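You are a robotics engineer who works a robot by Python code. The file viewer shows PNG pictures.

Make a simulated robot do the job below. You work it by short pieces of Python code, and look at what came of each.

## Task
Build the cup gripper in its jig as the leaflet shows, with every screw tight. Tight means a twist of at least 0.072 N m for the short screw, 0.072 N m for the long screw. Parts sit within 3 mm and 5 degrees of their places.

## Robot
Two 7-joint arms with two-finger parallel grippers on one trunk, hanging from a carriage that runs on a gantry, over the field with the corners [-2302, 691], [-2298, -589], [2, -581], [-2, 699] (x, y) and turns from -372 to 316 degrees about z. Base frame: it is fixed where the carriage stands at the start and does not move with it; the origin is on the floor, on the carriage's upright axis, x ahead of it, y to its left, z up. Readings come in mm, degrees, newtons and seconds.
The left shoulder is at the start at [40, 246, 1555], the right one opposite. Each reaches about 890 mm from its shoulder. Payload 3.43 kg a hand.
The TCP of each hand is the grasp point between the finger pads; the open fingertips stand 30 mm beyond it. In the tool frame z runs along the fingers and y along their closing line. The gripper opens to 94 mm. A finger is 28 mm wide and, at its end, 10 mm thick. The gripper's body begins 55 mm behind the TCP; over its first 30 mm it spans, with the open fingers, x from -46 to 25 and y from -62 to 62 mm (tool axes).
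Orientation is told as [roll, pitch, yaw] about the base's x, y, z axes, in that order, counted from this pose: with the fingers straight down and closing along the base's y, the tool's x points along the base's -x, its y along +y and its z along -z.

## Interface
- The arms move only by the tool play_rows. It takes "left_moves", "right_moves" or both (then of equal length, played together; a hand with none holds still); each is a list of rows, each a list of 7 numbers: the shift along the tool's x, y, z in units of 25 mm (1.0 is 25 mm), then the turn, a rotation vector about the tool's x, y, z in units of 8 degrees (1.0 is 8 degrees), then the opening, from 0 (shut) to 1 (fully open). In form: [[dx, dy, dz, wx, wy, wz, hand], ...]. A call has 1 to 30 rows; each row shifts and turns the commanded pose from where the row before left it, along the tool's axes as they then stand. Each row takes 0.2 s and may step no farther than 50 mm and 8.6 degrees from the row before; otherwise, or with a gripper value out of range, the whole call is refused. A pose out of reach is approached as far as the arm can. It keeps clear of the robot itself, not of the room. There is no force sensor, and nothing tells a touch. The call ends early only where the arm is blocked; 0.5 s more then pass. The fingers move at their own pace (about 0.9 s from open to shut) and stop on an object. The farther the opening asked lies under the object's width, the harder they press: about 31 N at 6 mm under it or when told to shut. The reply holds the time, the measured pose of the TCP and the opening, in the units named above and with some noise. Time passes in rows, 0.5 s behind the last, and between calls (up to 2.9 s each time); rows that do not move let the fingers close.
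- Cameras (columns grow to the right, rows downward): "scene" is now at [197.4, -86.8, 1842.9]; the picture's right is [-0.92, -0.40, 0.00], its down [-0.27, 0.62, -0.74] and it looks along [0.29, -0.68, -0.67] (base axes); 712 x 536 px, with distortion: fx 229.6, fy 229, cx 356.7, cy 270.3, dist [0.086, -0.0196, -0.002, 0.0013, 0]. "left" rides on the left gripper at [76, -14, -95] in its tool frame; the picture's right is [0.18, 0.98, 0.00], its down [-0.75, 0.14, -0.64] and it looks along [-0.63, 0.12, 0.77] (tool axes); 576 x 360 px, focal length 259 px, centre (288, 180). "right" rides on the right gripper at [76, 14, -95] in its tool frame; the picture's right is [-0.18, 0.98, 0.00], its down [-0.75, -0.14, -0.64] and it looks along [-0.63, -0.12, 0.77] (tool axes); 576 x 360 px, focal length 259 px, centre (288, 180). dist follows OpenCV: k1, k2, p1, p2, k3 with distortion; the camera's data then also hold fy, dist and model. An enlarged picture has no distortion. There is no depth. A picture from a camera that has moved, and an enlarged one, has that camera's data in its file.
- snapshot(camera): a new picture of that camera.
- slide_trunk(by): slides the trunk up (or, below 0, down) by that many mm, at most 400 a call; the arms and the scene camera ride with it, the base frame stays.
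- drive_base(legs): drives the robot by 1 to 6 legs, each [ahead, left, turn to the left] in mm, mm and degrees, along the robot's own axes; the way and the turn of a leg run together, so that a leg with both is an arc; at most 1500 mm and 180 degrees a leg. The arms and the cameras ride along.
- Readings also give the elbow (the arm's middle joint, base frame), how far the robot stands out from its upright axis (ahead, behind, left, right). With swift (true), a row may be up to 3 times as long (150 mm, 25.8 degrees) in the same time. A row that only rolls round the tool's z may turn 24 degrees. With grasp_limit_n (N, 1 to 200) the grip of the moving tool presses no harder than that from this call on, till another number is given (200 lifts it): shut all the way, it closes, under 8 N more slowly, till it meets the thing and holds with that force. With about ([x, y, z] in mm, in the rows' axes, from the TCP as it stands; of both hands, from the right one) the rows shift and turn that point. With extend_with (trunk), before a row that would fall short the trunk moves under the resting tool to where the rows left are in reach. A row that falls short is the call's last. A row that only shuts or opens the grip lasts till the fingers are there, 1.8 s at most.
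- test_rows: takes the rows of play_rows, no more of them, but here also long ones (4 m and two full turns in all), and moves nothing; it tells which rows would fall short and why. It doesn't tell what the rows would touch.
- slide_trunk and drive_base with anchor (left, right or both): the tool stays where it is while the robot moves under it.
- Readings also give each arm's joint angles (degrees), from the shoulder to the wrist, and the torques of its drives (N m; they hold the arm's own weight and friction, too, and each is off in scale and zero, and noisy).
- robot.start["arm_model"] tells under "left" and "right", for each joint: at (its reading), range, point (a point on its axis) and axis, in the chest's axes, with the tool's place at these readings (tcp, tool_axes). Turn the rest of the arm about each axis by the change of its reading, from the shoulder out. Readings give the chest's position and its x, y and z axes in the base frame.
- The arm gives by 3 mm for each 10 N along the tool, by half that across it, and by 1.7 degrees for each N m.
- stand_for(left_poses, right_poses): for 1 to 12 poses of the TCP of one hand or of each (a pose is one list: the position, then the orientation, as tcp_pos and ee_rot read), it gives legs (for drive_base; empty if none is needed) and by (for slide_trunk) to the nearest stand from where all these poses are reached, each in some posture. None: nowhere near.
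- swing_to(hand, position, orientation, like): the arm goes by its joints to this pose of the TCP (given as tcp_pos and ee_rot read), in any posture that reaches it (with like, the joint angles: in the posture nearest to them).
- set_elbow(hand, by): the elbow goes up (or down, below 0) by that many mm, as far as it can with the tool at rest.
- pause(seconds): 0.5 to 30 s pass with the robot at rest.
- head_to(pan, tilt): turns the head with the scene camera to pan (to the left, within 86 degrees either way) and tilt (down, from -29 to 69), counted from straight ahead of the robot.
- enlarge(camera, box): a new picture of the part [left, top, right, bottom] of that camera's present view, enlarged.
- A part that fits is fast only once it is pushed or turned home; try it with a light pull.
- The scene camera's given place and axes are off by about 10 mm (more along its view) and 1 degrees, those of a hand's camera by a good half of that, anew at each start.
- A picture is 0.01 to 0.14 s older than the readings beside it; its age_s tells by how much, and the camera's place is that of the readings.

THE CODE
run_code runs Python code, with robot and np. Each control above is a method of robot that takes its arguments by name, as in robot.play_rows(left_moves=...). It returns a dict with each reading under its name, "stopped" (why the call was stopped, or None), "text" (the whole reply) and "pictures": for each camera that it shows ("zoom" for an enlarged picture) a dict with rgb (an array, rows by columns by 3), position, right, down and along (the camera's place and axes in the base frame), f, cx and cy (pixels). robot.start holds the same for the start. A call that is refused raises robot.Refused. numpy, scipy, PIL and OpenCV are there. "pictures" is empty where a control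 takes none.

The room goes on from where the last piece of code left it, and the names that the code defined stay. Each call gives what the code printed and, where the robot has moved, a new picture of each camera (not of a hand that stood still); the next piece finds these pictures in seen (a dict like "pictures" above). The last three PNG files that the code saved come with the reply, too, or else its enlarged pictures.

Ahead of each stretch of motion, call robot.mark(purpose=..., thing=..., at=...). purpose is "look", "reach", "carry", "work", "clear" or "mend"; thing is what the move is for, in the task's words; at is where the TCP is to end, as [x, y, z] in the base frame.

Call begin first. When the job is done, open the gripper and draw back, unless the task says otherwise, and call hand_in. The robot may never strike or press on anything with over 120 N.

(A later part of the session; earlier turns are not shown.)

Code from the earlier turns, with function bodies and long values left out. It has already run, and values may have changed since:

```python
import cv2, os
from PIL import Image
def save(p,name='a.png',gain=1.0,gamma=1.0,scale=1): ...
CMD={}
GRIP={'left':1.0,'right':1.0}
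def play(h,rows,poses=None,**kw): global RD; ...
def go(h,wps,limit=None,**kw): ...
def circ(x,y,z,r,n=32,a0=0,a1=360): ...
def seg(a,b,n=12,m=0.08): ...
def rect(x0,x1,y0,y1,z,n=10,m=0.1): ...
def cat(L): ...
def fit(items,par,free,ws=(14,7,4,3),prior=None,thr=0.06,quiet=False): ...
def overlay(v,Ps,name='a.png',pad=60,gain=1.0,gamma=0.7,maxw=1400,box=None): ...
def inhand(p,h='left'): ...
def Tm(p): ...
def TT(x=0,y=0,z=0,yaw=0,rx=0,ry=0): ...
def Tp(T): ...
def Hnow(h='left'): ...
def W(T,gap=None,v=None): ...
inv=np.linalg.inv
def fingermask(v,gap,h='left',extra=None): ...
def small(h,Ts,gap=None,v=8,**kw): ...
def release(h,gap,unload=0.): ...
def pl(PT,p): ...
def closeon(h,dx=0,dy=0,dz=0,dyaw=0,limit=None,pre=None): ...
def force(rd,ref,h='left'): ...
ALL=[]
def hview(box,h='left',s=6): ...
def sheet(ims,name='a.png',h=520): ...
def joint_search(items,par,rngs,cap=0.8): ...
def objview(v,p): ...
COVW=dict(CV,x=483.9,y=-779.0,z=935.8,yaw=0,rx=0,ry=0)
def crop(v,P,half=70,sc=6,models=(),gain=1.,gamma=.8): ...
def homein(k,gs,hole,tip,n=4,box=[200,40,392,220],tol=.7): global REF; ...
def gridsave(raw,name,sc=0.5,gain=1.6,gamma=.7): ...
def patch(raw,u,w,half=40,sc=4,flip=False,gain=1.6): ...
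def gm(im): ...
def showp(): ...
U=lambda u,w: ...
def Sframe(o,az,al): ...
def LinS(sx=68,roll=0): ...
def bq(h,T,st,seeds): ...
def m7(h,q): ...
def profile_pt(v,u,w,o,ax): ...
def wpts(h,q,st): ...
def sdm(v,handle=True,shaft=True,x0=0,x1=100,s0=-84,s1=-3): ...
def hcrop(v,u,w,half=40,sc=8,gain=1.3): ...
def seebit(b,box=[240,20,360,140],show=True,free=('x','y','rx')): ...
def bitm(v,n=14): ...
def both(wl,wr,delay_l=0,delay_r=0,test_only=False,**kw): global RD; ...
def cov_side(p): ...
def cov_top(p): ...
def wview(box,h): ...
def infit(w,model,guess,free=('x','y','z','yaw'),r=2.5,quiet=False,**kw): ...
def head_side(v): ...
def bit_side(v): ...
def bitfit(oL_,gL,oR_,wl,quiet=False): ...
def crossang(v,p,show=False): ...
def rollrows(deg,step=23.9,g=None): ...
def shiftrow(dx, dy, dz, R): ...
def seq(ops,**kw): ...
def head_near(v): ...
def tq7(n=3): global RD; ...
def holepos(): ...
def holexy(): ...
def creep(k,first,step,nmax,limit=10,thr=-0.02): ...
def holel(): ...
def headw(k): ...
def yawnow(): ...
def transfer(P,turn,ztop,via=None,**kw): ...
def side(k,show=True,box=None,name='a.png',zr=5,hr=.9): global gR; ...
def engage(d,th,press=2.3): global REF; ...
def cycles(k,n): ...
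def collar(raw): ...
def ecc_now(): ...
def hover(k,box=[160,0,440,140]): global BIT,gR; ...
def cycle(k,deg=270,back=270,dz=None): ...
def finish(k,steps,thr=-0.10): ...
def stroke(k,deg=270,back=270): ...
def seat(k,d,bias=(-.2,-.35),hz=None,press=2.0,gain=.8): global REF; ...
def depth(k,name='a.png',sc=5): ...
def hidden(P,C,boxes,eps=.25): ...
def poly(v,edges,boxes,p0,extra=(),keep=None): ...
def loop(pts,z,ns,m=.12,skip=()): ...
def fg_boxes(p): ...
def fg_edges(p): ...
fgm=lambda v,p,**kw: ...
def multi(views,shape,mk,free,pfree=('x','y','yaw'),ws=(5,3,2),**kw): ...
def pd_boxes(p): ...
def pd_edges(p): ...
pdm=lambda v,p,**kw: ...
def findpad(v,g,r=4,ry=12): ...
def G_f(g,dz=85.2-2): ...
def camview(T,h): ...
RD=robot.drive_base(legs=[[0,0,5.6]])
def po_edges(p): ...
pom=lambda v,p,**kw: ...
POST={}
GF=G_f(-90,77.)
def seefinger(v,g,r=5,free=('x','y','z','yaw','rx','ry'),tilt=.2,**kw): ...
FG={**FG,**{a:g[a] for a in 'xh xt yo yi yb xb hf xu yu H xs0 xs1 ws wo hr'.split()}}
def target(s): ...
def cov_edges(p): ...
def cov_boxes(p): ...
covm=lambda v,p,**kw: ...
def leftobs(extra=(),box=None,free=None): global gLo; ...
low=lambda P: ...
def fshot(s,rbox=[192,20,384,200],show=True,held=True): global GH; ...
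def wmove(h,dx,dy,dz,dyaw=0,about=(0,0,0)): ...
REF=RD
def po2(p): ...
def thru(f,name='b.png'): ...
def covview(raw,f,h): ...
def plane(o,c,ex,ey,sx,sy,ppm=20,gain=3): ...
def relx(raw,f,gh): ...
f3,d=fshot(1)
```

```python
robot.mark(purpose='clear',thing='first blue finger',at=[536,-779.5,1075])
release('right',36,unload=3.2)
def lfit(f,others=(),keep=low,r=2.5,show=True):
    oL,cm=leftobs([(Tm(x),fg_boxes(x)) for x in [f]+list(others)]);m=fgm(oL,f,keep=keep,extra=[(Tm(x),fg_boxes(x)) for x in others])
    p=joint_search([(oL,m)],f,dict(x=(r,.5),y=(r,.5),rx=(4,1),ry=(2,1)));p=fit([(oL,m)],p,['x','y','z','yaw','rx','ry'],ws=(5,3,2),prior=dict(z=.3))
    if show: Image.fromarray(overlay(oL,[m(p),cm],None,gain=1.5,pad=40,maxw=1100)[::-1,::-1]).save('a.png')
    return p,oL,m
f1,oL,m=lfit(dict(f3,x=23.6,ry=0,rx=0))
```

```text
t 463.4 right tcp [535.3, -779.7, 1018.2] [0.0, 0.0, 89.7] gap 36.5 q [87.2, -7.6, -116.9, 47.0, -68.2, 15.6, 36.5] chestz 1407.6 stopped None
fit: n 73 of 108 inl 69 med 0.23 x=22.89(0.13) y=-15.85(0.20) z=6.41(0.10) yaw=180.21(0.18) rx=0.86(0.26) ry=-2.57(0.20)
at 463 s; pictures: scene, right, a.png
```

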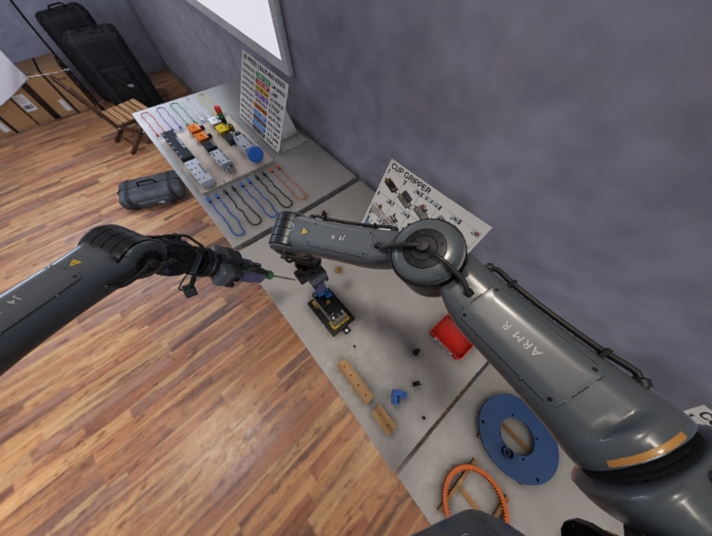

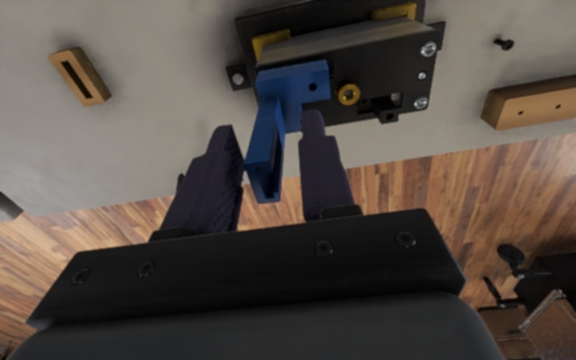

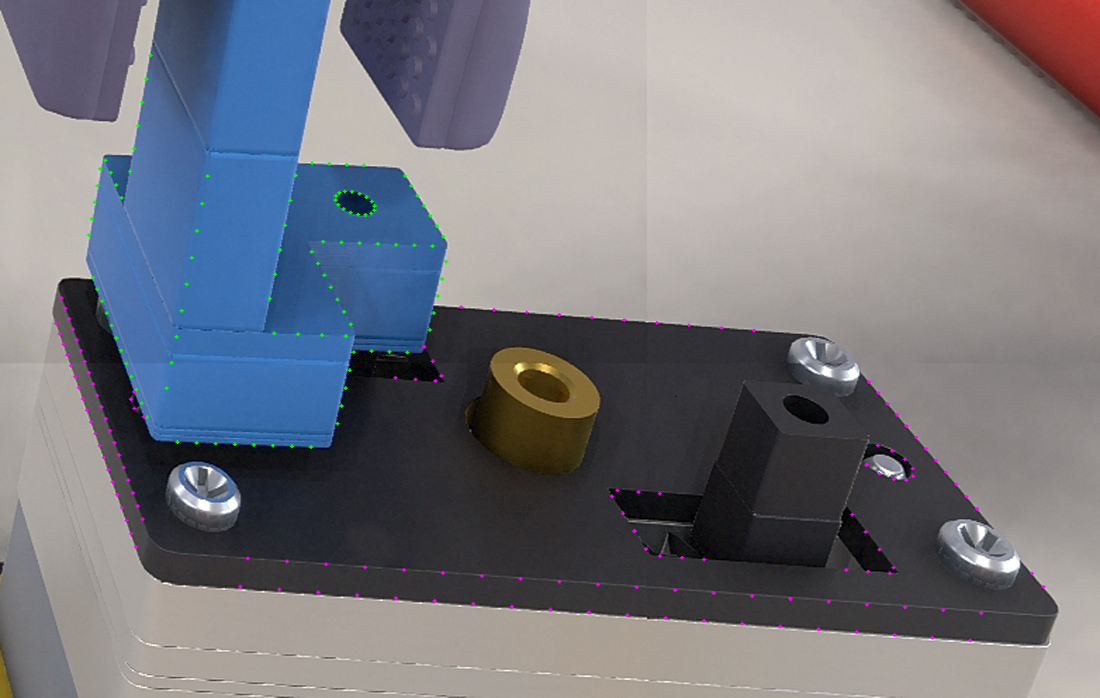

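```python
PLACED=[f1]
FAw=dict(FG,x=131.2,y=-788.9,z=850,yaw=-138.5);FAr=dict(FAw,x=FAw['x']-3.5,y=FAw['y']-1.5)
Th=TT(0,0,55)@Tm(FAr)@GF;H0=Hnow('right')
robot.mark(purpose='reach',thing='second blue finger',at=[float(x) for x in Th[:3,3]])
print(go('right',[W(TT(2.5,0,25)@H0,36,12),W(TT(2.5,0,62)@H0,36,20),W(TT(440,-779,1085,100),34),W(TT(20,0,45)@Th,34),W(Th,34,15)]))
v=hview([240,30,336,150],'right');g,m=seefinger(v,dict(FG,**Tp(inv(v['Th'])@Tm(FAr))))
overlay(v,m(g),'a.png',gain=1.3,maxw=900);print('grasp in hand',Tp(Tm(g)@GF),'world',Tp(v['Th']@Tm(g)))
```

```text
t 467.4 right tcp [138.8, -759.5, 983.2] [0.0, -0.1, 131.5] gap 34.6 q [84.3, 19.6, -125.4, 136.6, -66.4, -30.1, 48.8] chestz 1405.6 stopped None
True
fit: n 84 of 209 inl 80 med 0.13 x=-15.88(0.09) y=26.69(0.07) z=-131.73(0.41) yaw=89.52(0.10) rx=-0.03(0.07) ry=0.42(0.05)
grasp in hand {'x': -0.9037072078683561, 'y': -1.0798819065845215, 'z': -54.51759954790735, 'rx': -0.4153205049798967, 'ry': -0.034989830482207815, 'yaw': -0.4750260687587388} world {'x': 128.26520982360583, 'y': -790.1515122448444, 'z': 850.810876786912, 'rx': -0.13110422489406337, 'ry': 0.2492416855347063, 'yaw': -139.0554240943538}
at 467 s; pictures: scene, right, a.png
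```

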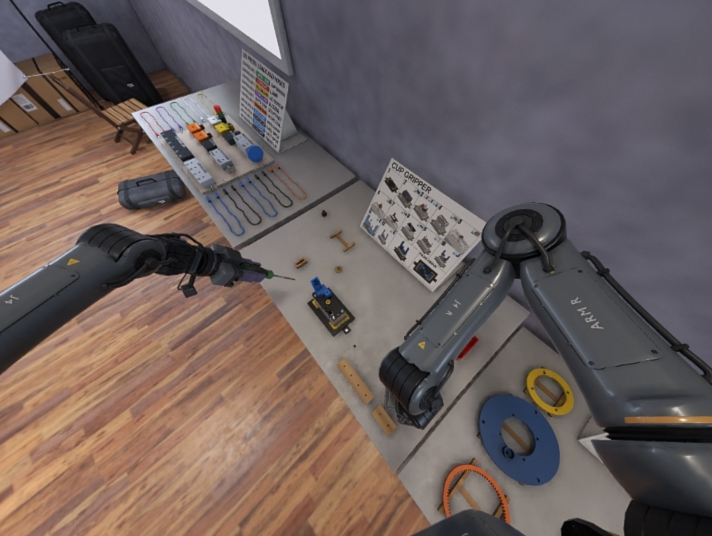

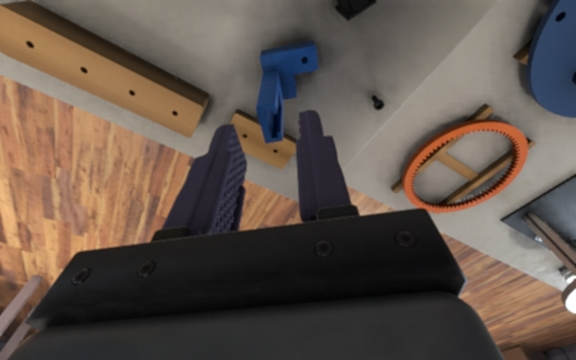

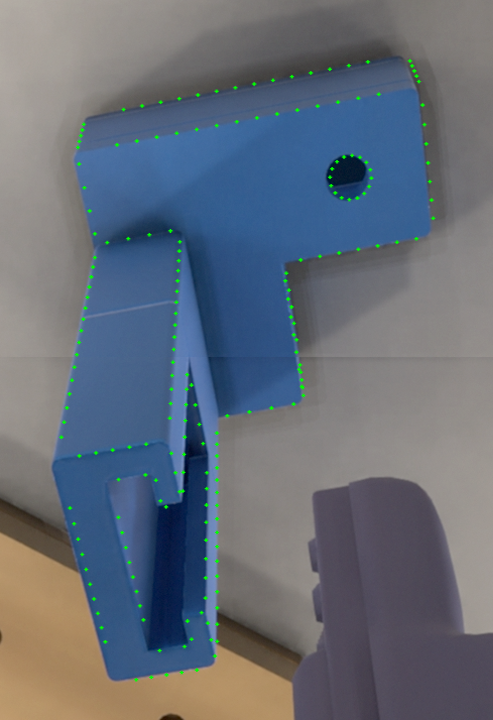

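```python
wS2=wview([330,70,426,130],'right');wPA=wview([310,0,406,60],'right')
Tg=Hnow('right')@TT(-.9,-1.2,-54.8,-.45)
robot.mark(purpose='reach',thing='second blue finger',at=[float(x) for x in Tg[:3,3]])
small('right',[TT(0,0,30)@Tg,Tg],gap=26,v=12)
v=hview([240,50,384,200],'right');v['mask']=fingermask(v,26)
g,m=seefinger(v,dict(FG,**Tp(inv(GF))),r=3);overlay(v,m(g),'a.png',gain=1.3,maxw=900);e=Tp(Tm(g)@GF);print('grasp in hand',e)
save(wS2,'b.png',gain=2,gamma=.7,scale=2)
```

```text
t 468.9 right tcp [140.0, -759.4, 927.9] [0.1, -0.1, 131.0] gap 26.6 q [77.2, 20.1, -128.8, 128.0, -60.7, -35.0, 39.6] chestz 1405.6 stopped None
fit: n 70 of 208 inl 67 med 0.25 x=-15.25(0.05) y=27.50(0.05) z=-77.92(0.15) yaw=90.07(0.11) rx=-0.01(0.07) ry=0.36(0.06)
grasp in hand {'x': 0.010393865653391288, 'y': -0.19082685029478696, 'z': -0.7397158080007387, 'rx': -0.3648772583003136, 'ry': -0.014644656307780184, 'yaw': 0.06982881423872317}
at 469 s; pictures: scene, right, a.png, b.png
```

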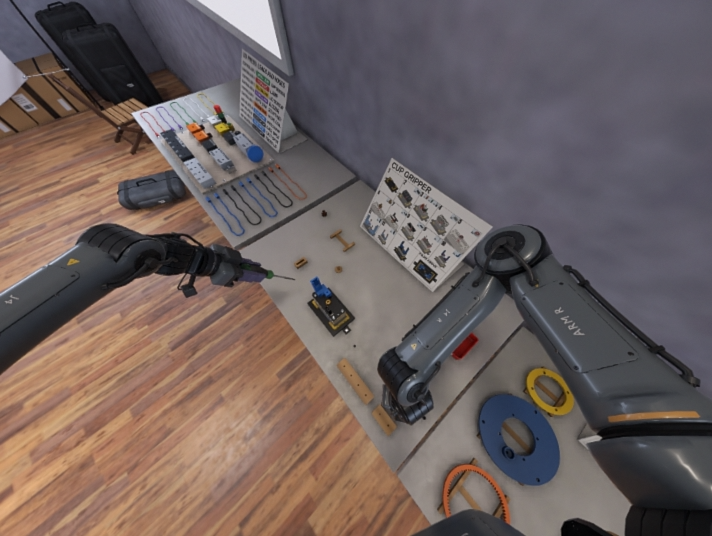

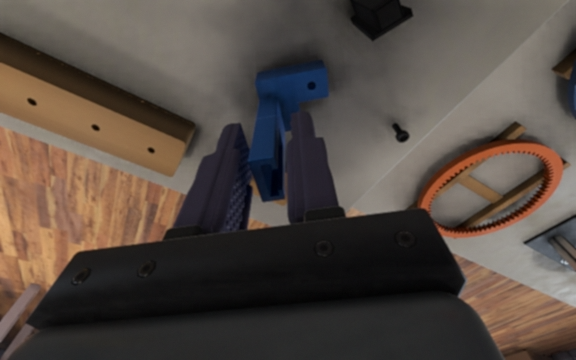

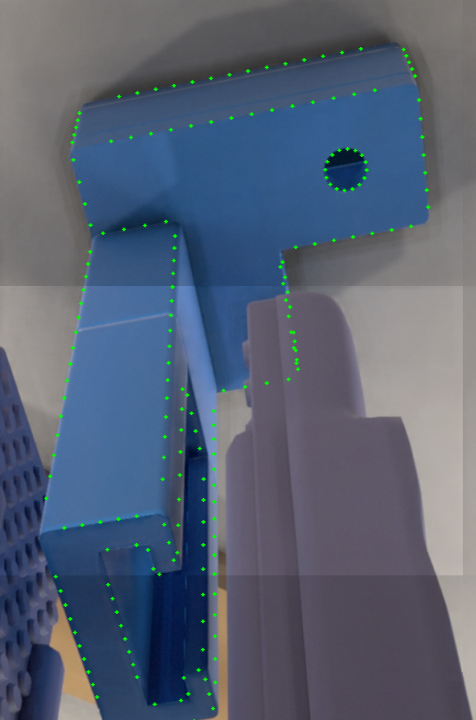

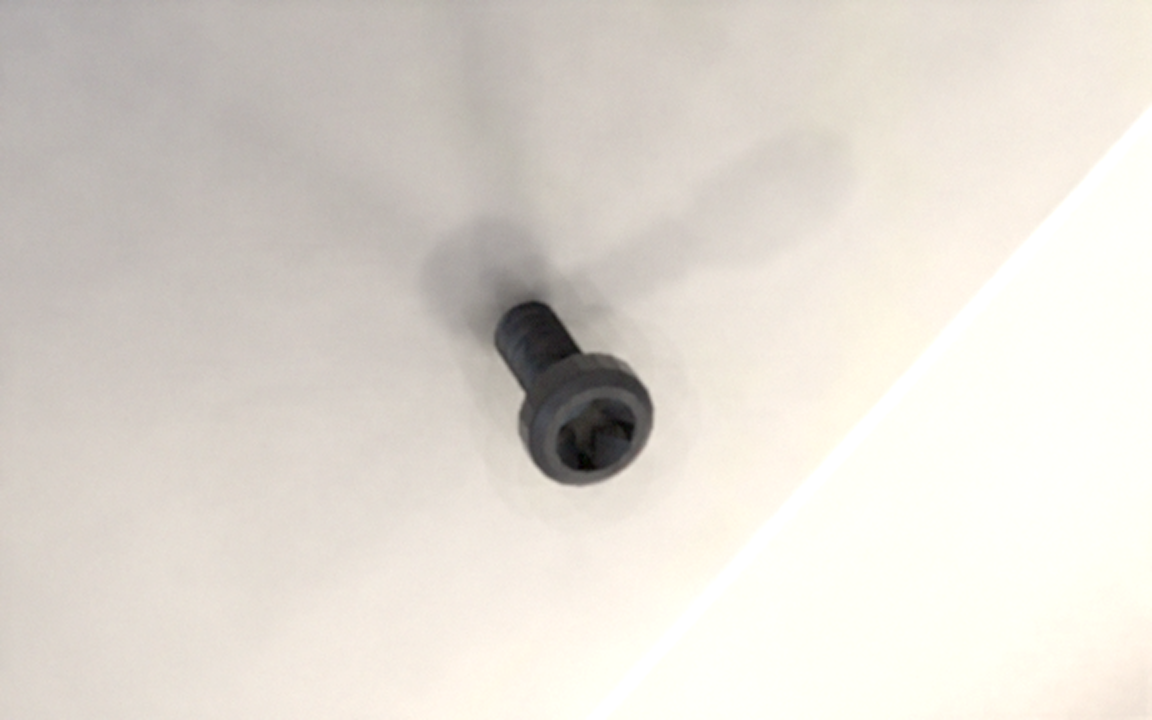

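```python
wS2b=wview([352,100,448,160],'right')
closeon('right',0,0,0,0,limit=200)
gh=TT(-15.2,28.2,-77.5,90)
Tput=TT(-2.2,-2.0,0)@target(-1)@inv(gh);Th=TT(0,0,14+20)@Tput
robot.mark(purpose='carry',thing='second blue finger',at=[float(x) for x in Tput[:3,3]])
H0=Hnow('right')
print(go('right',[W(TT(0,0,25)@H0,None,15),W(TT(150,-759,1010,140)),W(TT(260,-767,1065,200)),W(TT(400,-779,1072,264)),W(Th,None,12)]))
GH=dict(FG,**Tp(gh));v=hview([192,20,384,200],'right');v['mask']=fingermask(v,15.5);GH,m=seefinger(v,GH,r=2,tilt=.5)
f3,d=fshot(-1)
```

```text
t 469.8 right tcp [140.6, -757.8, 928.7] [0.1, -0.1, 131.0] gap 15.1 q [77.2, 20.0, -128.7, 127.9, -60.8, -35.0, 39.8] chestz 1405.6 stopped None
t 475.0 right tcp [429.9, -779.3, 1053.3] [0.0, 0.0, -90.0] gap 15.1 q [103.4, 5.7, -126.1, 91.2, -55.1, 12.7, -116.9] chestz 1408.5 stopped None
True
fit: n 64 of 208 inl 62 med 0.29 x=-15.15(0.08) y=28.28(0.05) z=-78.48(0.31) yaw=90.15(0.15) rx=0.19(0.14) ry=0.01(0.06)
fit: n 54 of 208 inl 53 med 0.17 x=-15.19(0.09) y=28.30(0.06) z=-78.43(0.33) yaw=90.11(0.13) rx=0.27(0.13) ry=0.01(0.06)
   right only [-26.31, 16.41, 39.65, 0.1, 0.24, 0.01] both [-26.29, 16.35, 39.49, 0.14, 0.27, -0.04] d [  0.92  -0.48 -19.19  -0.14]
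at 475 s; pictures: scene, right, a.png
```

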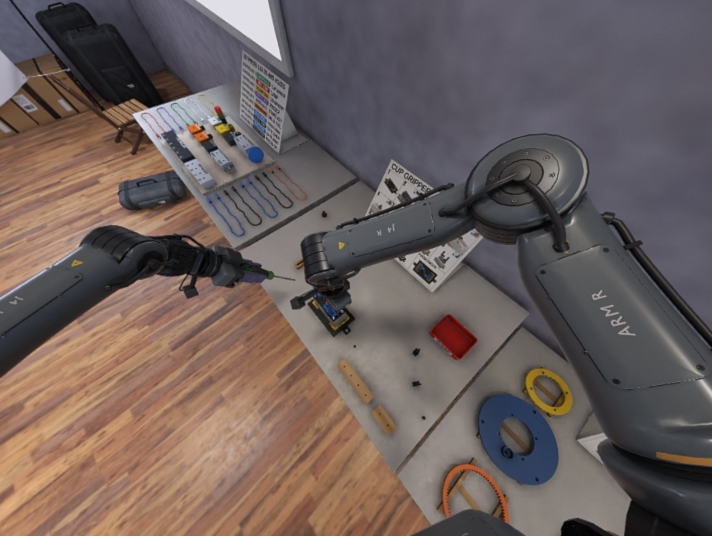

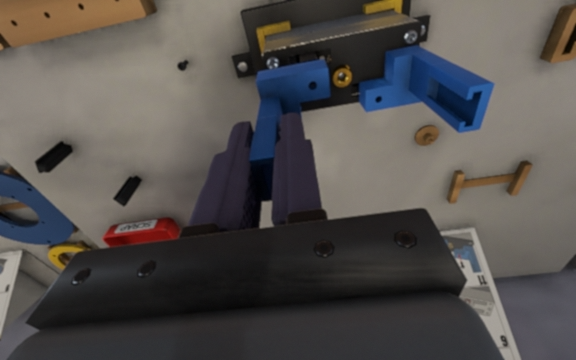

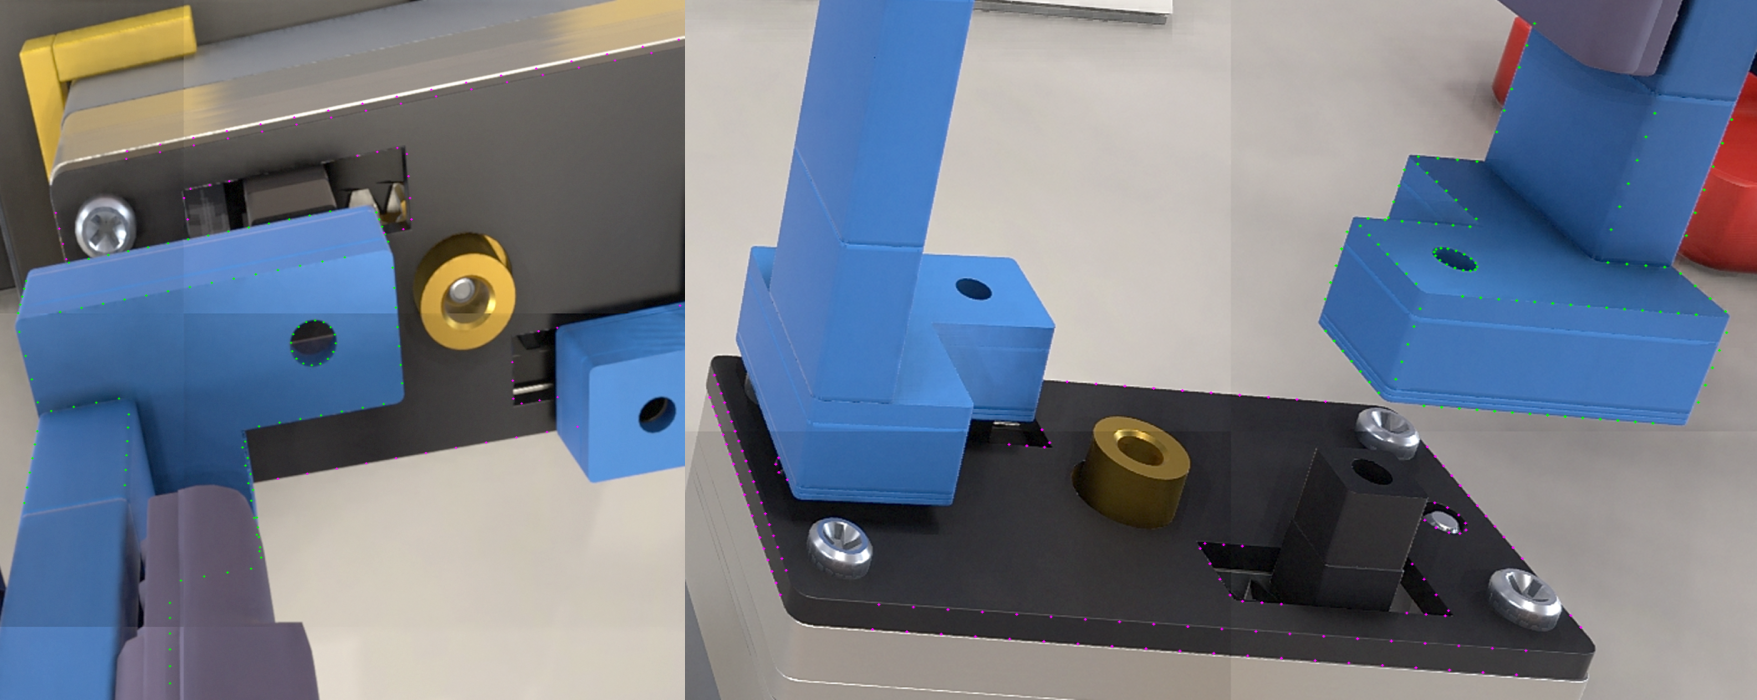

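```python
def po3(p):
    a,b=p['a'],p['b'];return cat([circ(0,0,0,p['hr'],20),rect(-a,a,-b,b,0,8,.17)]+[seg((sx*(a-.22),sy*(b-.22),-1),(sx*(a-.22),sy*(b-.22),-13),10) for sx in (1,-1) for sy in (1,-1)])
def postfit(s,f,show=True,free=('x','y')):
    r=[x for x in ALL if x['h']=='right' and x['rgb'].shape[0]>900][-1];l=[x for x in ALL if x['h']=='left'][-1]
    v=inhand(r,'right');oR=objview(v,dict(COVW,**Tp(Tm(GH)@inv(Tm(f)))));oR.pop('_g',None);oL=covview(l,f,'left')
    ex=[(Tm(x),fg_boxes(x)) for x in [f]+PLACED];g=dict(POST[s],yaw=0)
    its=[(o,poly(o,po3,lambda p:[(-p['a']+.3,p['a']-.3,-p['b']+.3,p['b']-.3,-20,0)],g,extra=ex)) for o in (oR,oL)]
    p=joint_search(its,g,dict(x=(1,.2),y=(1,.2)));p=fit(its,p,list(free),ws=(2,2),thr=.04)
    pr=fit(its[:1],p,['x'],ws=(2,2),thr=.04)
    if show: sheet([crop(o,[p['x'],p['y'],14],90,4,[m(p)],gain=2.6)[::sg,::sg] for (o,m),sg in zip(its,(1,-1))],'b.png',h=720)
    return p,pr
p,pr=postfit(-1,f3,free=('x','y','z'))
```

```text
fit: n 68 of 110 inl 61 med 0.23 x=-25.42(0.08) y=15.80(0.06) z=20.31(0.08)
fit: n 24 of 28 inl 24 med 0.21 x=-25.31(0.05)
at 475 s; pictures: b.png
```

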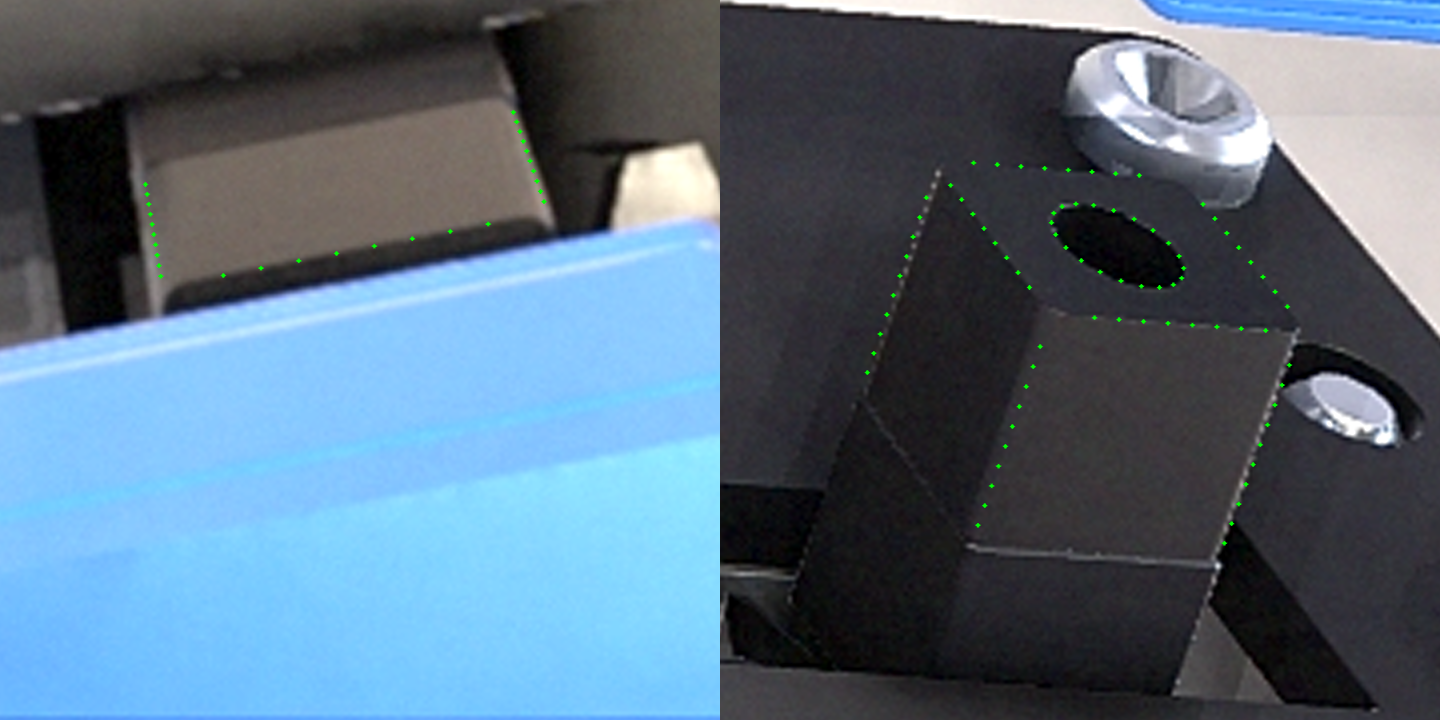

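```python
POST[-1].update(x=-25.36,y=15.8)
small('right',[wmove('right',.9,-.55,-4),wmove('right',.9,-.55,-11.5)],v=6)
f3,d=fshot(-1)
```

```text
t 475.8 right tcp [430.2, -780.5, 1041.8] [0.0, -0.1, -90.1] gap 15.1 q [102.1, 5.3, -126.8, 89.9, -54.4, 12.1, -117.5] chestz 1408.5 stopped None
fit: n 59 of 208 inl 58 med 0.18 x=-15.20(0.08) y=28.25(0.05) z=-78.24(0.29) yaw=90.09(0.11) rx=0.18(0.12) ry=0.09(0.07)
   right only [-24.71, 14.93, 27.71, 0.04, 0.09, 0.11] both [-24.67, 14.93, 27.7, 0.08, 0.1, 0.09] d [-0.69  0.87 -7.4  -0.08]
at 476 s; pictures: scene, right, a.png
```

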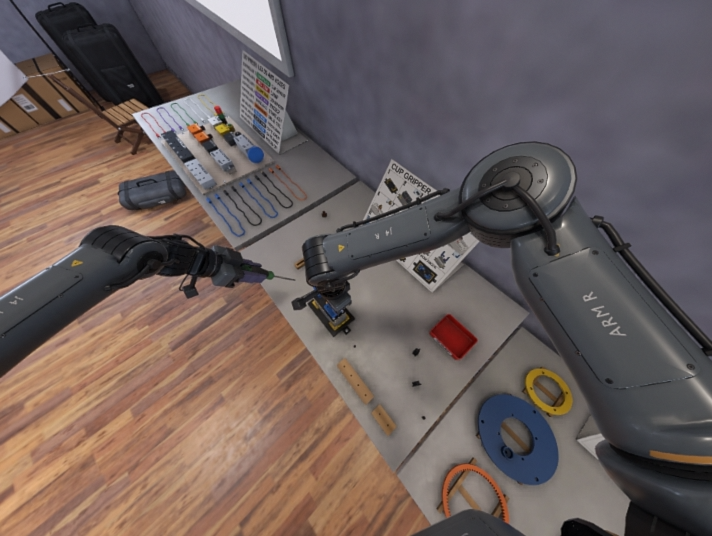

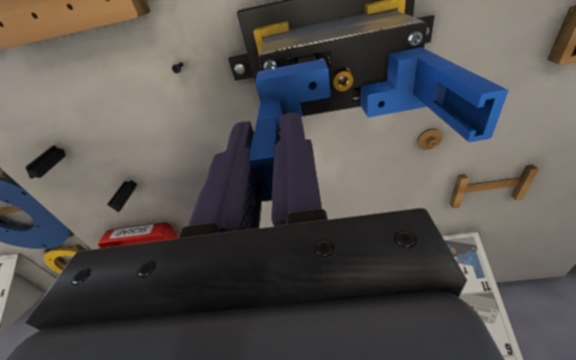

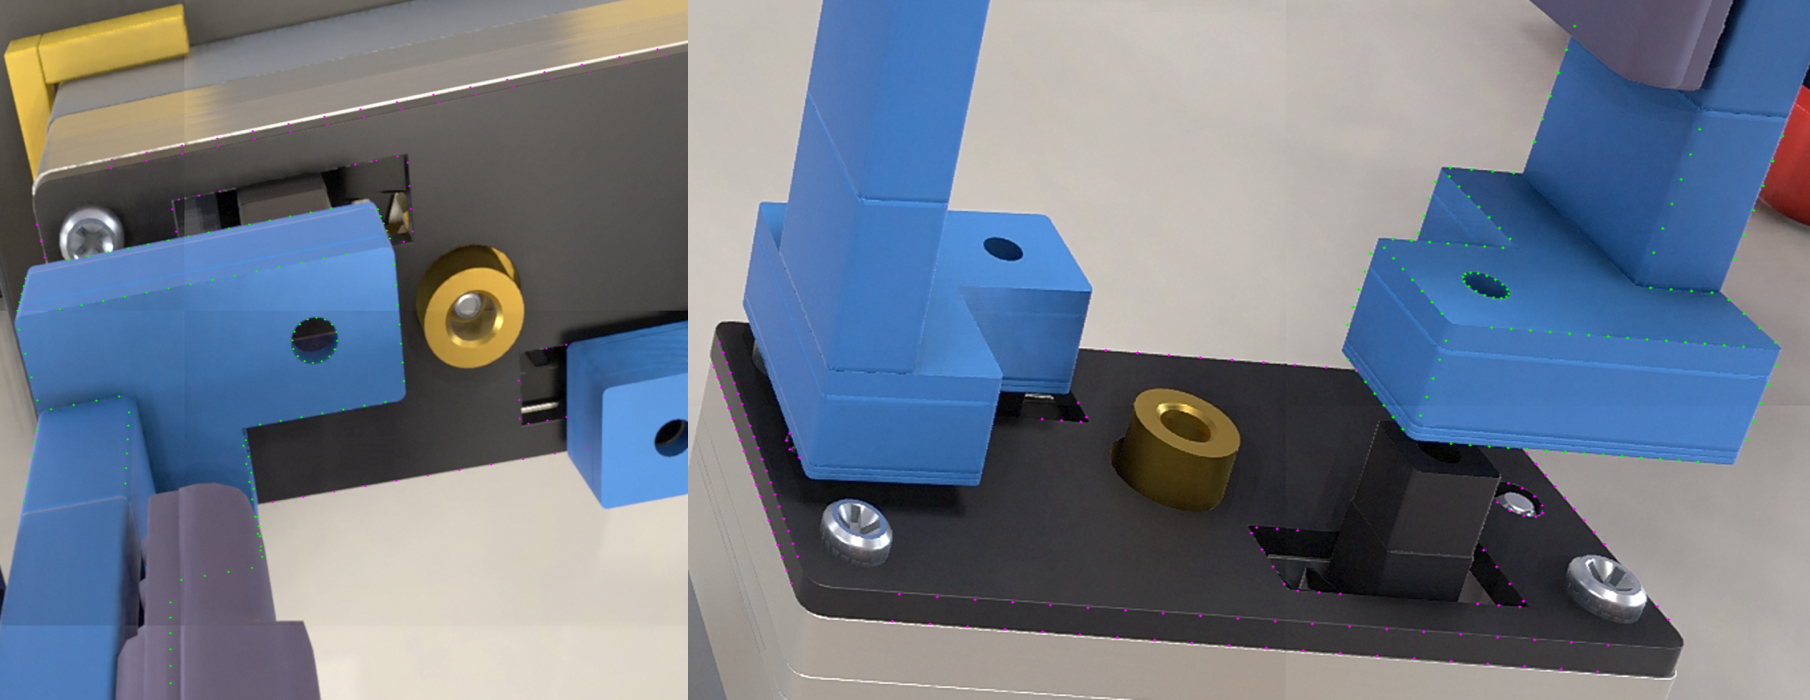

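```python
small('right',[wmove('right',-.65,.8,-2.5),wmove('right',-.65,.8,-5.2)],v=3)
f3,d=fshot(-1,show=False);save(np.zeros((8,8,3)),'a.png')
```

```text
t 476.8 right tcp [430.5, -778.5, 1038.0] [0.0, -0.1, -90.1] gap 15.1 q [101.6, 5.1, -126.9, 89.7, -54.2, 11.7, -117.4] chestz 1408.5 stopped None
fit: n 55 of 208 inl 52 med 0.26 x=-15.30(0.07) y=28.28(0.05) z=-77.89(0.24) yaw=90.02(0.12) rx=0.19(0.11) ry=0.15(0.07)
   right only [-25.11, 16.61, 24.07, -0.03, 0.04, 0.18] both [-25.14, 16.49, 23.72, 0.02, 0.07, 0.15] d [-0.22 -0.69 -3.42 -0.02]
at 477 s; pictures: scene, right, a.png
```

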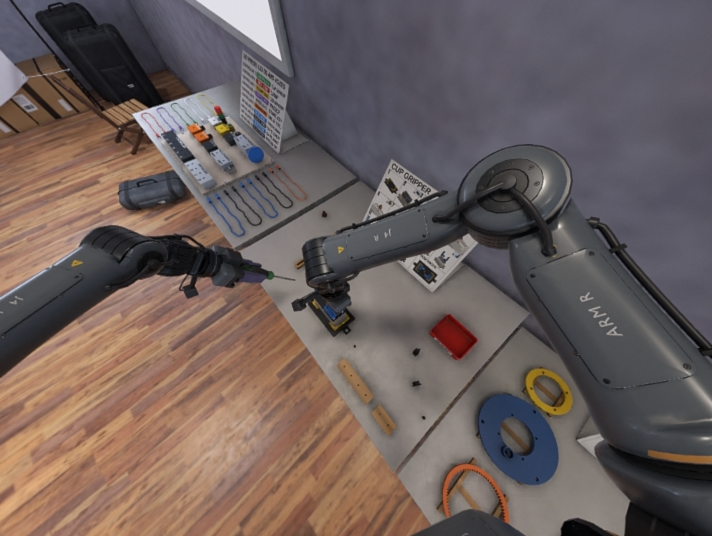

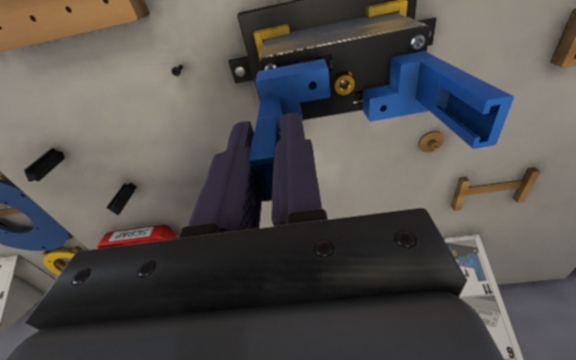

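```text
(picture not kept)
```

```python
REF=RD
small('right',[wmove('right',-.15,-.15,-3.6)],v=3)
print('F',force(RD,REF,'right'));f3,d=fshot(-1,show=False);thru(f3)
```

```text
t 477.4 right tcp [429.9, -779.3, 1034.1] [0.0, -0.1, -90.1] gap 15.1 q [101.2, 4.9, -127.1, 89.4, -54.0, 11.5, -117.5] chestz 1408.5 stopped None
F [-0.28 -0.23 -0.15]
fit: n 60 of 208 inl 59 med 0.26 x=-15.17(0.06) y=28.23(0.04) z=-78.33(0.25) yaw=90.05(0.12) rx=0.18(0.11) ry=0.08(0.07)
   right only [-25.68, 16.44, 20.04, 0.05, 0.14, 0.06] both [-25.65, 16.34, 19.62, 0.08, 0.28, 0.06] d [ 0.29 -0.54  0.68 -0.08]
at 477 s; pictures: scene, right, b.png
```

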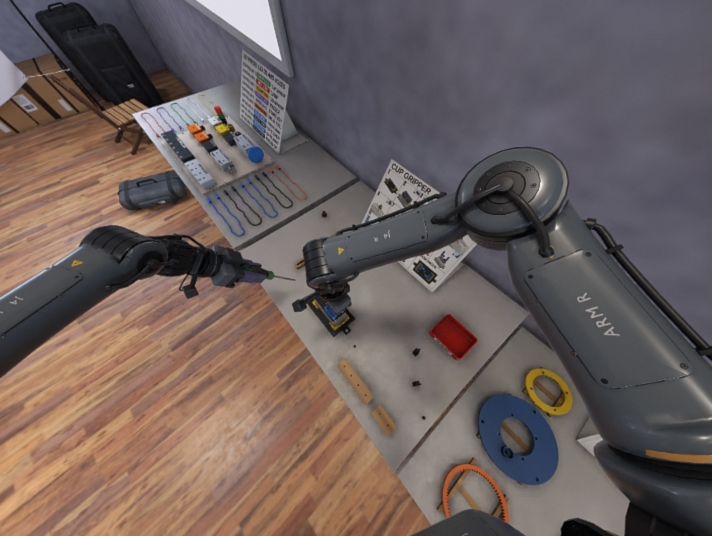

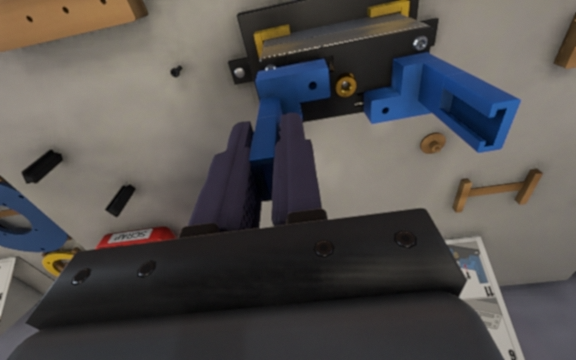

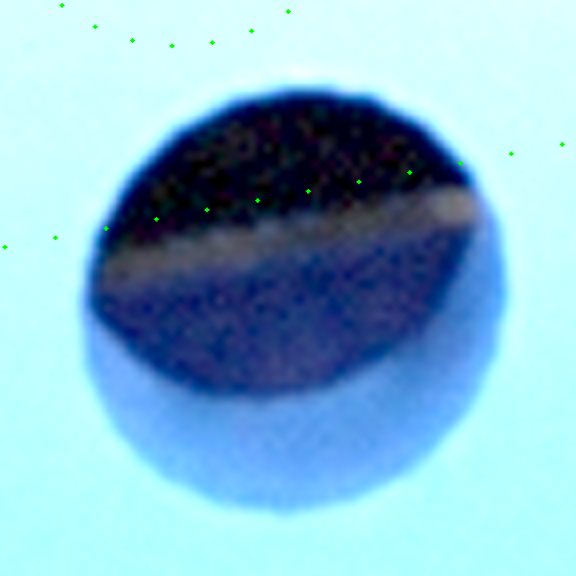

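```python
small('right',[wmove('right',.25,-.45,-.7),wmove('right',.25,-.45,-3.8)],v=1.5)
print('F',force(RD,REF,'right'));f3,d=fshot(-1,show=False);thru(f3)
```

```text
t 478.3 right tcp [431.6, -778.8, 1031.8] [0.0, 0.0, -90.1] gap 15.1 q [101.0, 4.8, -127.2, 89.0, -53.9, 11.4, -117.7] chestz 1408.6 stopped None
F [-1.31 -0.47  6.58]
fit: n 60 of 208 inl 59 med 0.20 x=-15.18(0.07) y=28.22(0.04) z=-78.29(0.25) yaw=90.07(0.13) rx=0.18(0.12) ry=0.10(0.07)
   right only [-24.54, 16.34, 18.32, 0.02, 0.15, 0.03] both [-24.34, 16.35, 18.33, 0.39, 0.19, -0.35] d [-1.02 -0.55  1.97 -0.39]
at 478 s; pictures: scene, b.png
```

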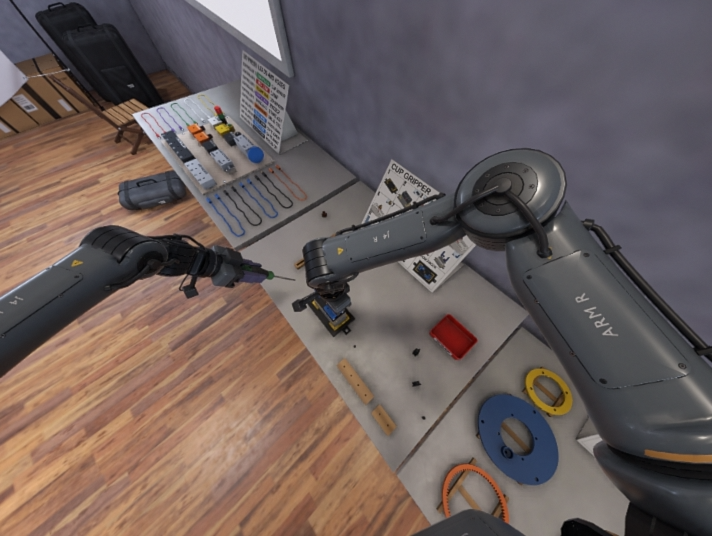

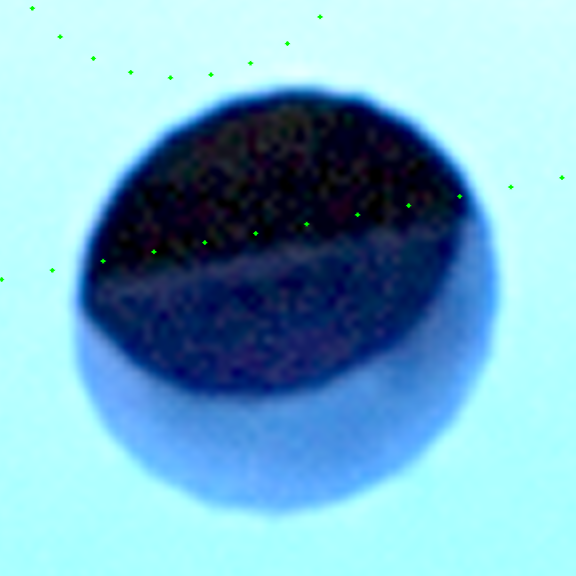

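```python
def relview(f,s,name='a.png'):
    r=[x for x in ALL if x['h']=='right' and x['rgb'].shape[0]>900][-1];l=[x for x in ALL if x['h']=='left'][-1]
    xs,out,o=relx(r,f,GH);im=plane(o,[f['x'],f['y']-s*5.1,1.5],[-s,0,0],[0,0,-1],8,3,ppm=50,gain=3.5)
    for a in (100,700): cv2.line(im,(a,0),(a,60),(255,0,255),1)
    oL=covview(l,f,'left');g=dict(POST[s],yaw=0);P=pl(po3(g),g)
    im2=crop(oL,[g['x'],g['y'],10],100,4,[P],gain=2.6)[::-1,::-1]
    Image.fromarray(np.vstack([im,im2])).save(name)
relview(f3,-1)
```

```text
at 478 s; pictures: a.png
```

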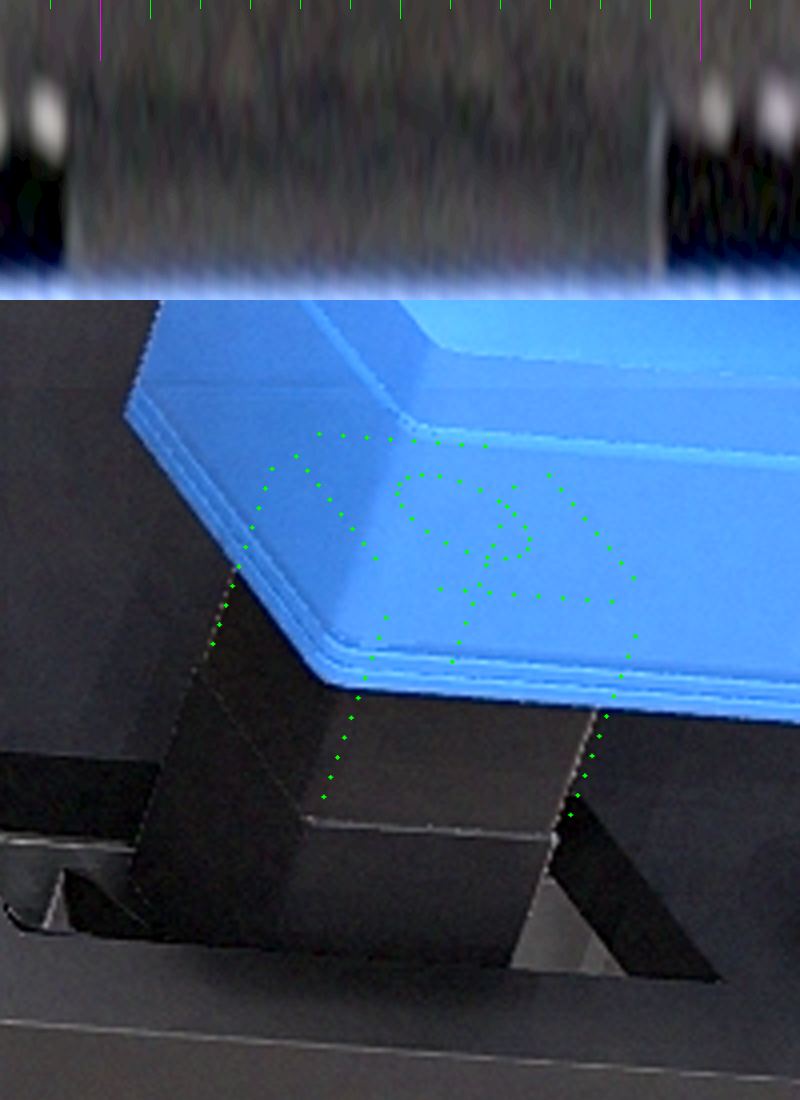

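```python
small('right',[wmove('right',-.4,-.15,2.2),wmove('right',-.8,-.3,2.2),wmove('right',-.8,-.3,-.3)],v=1.3)
print('F',force(RD,REF,'right'));f3,d=fshot(-1,show=False);thru(f3);relview(f3,-1)
```

```text
t 479.4 right tcp [429.5, -779.6, 1032.0] [0.1, 0.1, -90.0] gap 15.1 q [101.0, 5.2, -127.2, 89.5, -53.7, 11.2, -117.7] chestz 1408.6 stopped None
F [-1.69 -0.    5.66]
fit: n 54 of 208 inl 54 med 0.22 x=-15.26(0.07) y=28.29(0.05) z=-77.83(0.27) yaw=90.02(0.12) rx=0.03(0.13) ry=0.14(0.07)
   right only [-25.99, 15.51, 18.77, 0.01, 0.11, -0.03] both [-25.89, 15.42, 18.24, 0.08, 0.31, -0.03] d [ 0.53  0.38  2.06 -0.08]
at 479 s; pictures: scene, b.png, a.png
```

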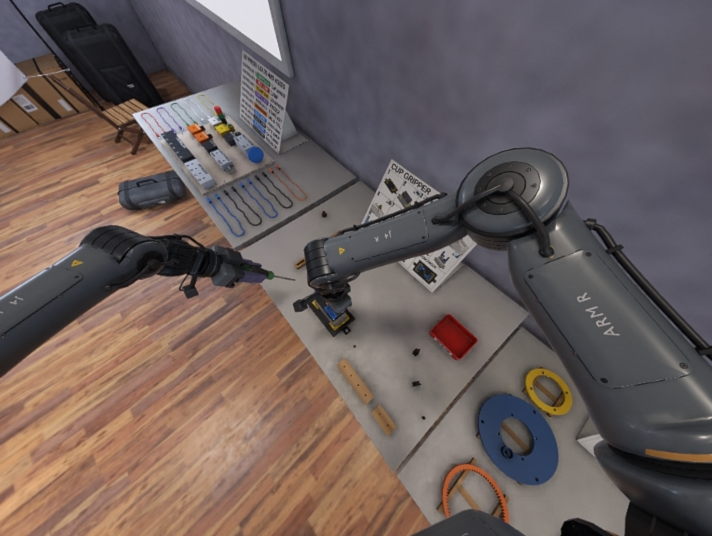

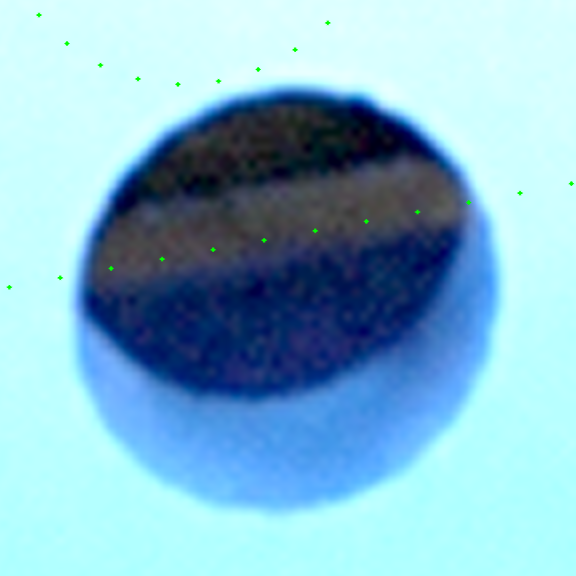

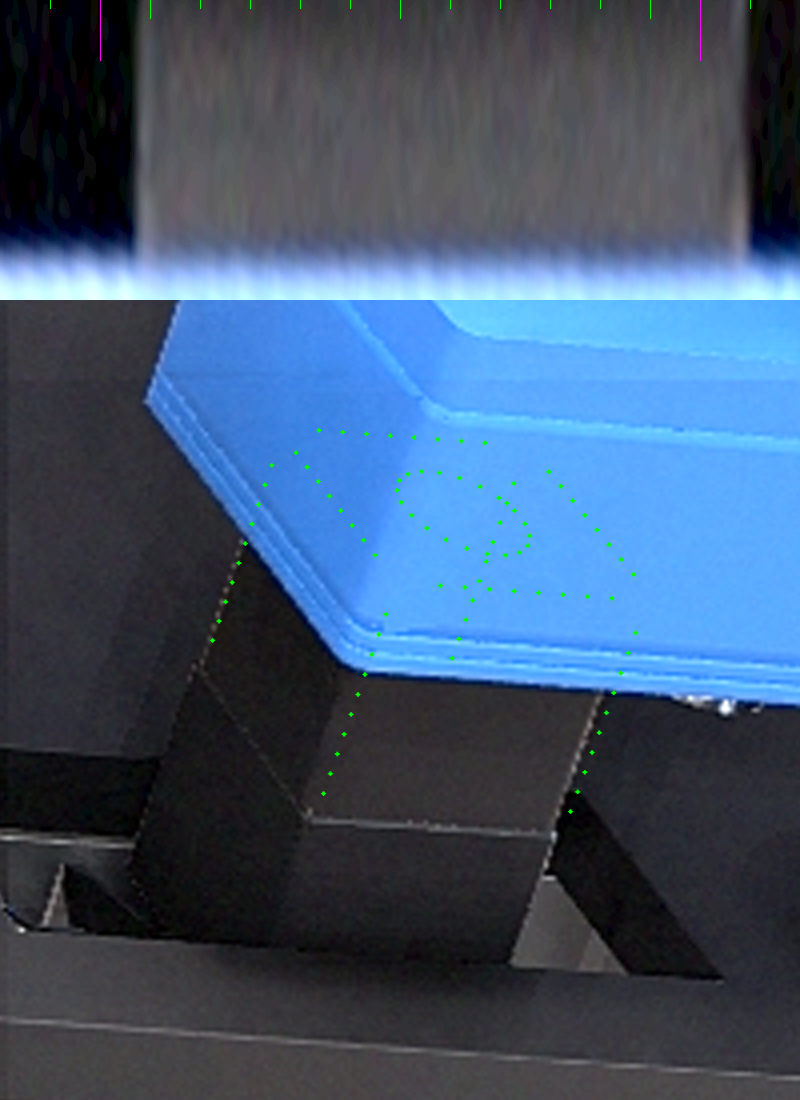

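```python
def path(h,pts,**kw):
    """one row for each world offset from the present commanded pose"""
    p0,R=CMD[h];p=p0.copy();rows=[]
    for q in pts:
        n=p0+np.array(q,float);rows.append([*map(float,R.T@(n-p)/25),0,0,0,GRIP[h]]);p=n
    return play(h,rows,[(p,R)],**kw)
path('right',[(.4,.4,2.7),(.85,1.2,2.8),(.85,1.2,1.2),(1.3,1.0,1.1),(.45,.8,1.1),(1.3,.55,1.1),(.45,.3,1.1),(.85,.3,0.)])
print('F',force(RD,REF,'right'));f3,d=fshot(-1,show=False);thru(f3);relview(f3,-1)
```

```text
t 481.2 right tcp [429.3, -779.3, 1031.9] [0.3, 0.2, -90.0] gap 15.1 q [101.0, 5.3, -127.2, 89.7, -53.6, 11.0, -117.6] chestz 1408.6 stopped None
F [-0.93  0.97  6.58]
fit: n 62 of 208 inl 61 med 0.23 x=-15.25(0.07) y=28.27(0.05) z=-77.87(0.24) yaw=90.02(0.11) rx=-0.01(0.10) ry=0.16(0.06)
   right only [-26.02, 15.98, 18.93, -0.03, 0.14, -0.05] both [-25.78, 15.84, 18.24, 0.16, 0.31, -0.26] d [ 0.42 -0.04  2.06 -0.16]
at 481 s; pictures: scene, b.png, a.png
```

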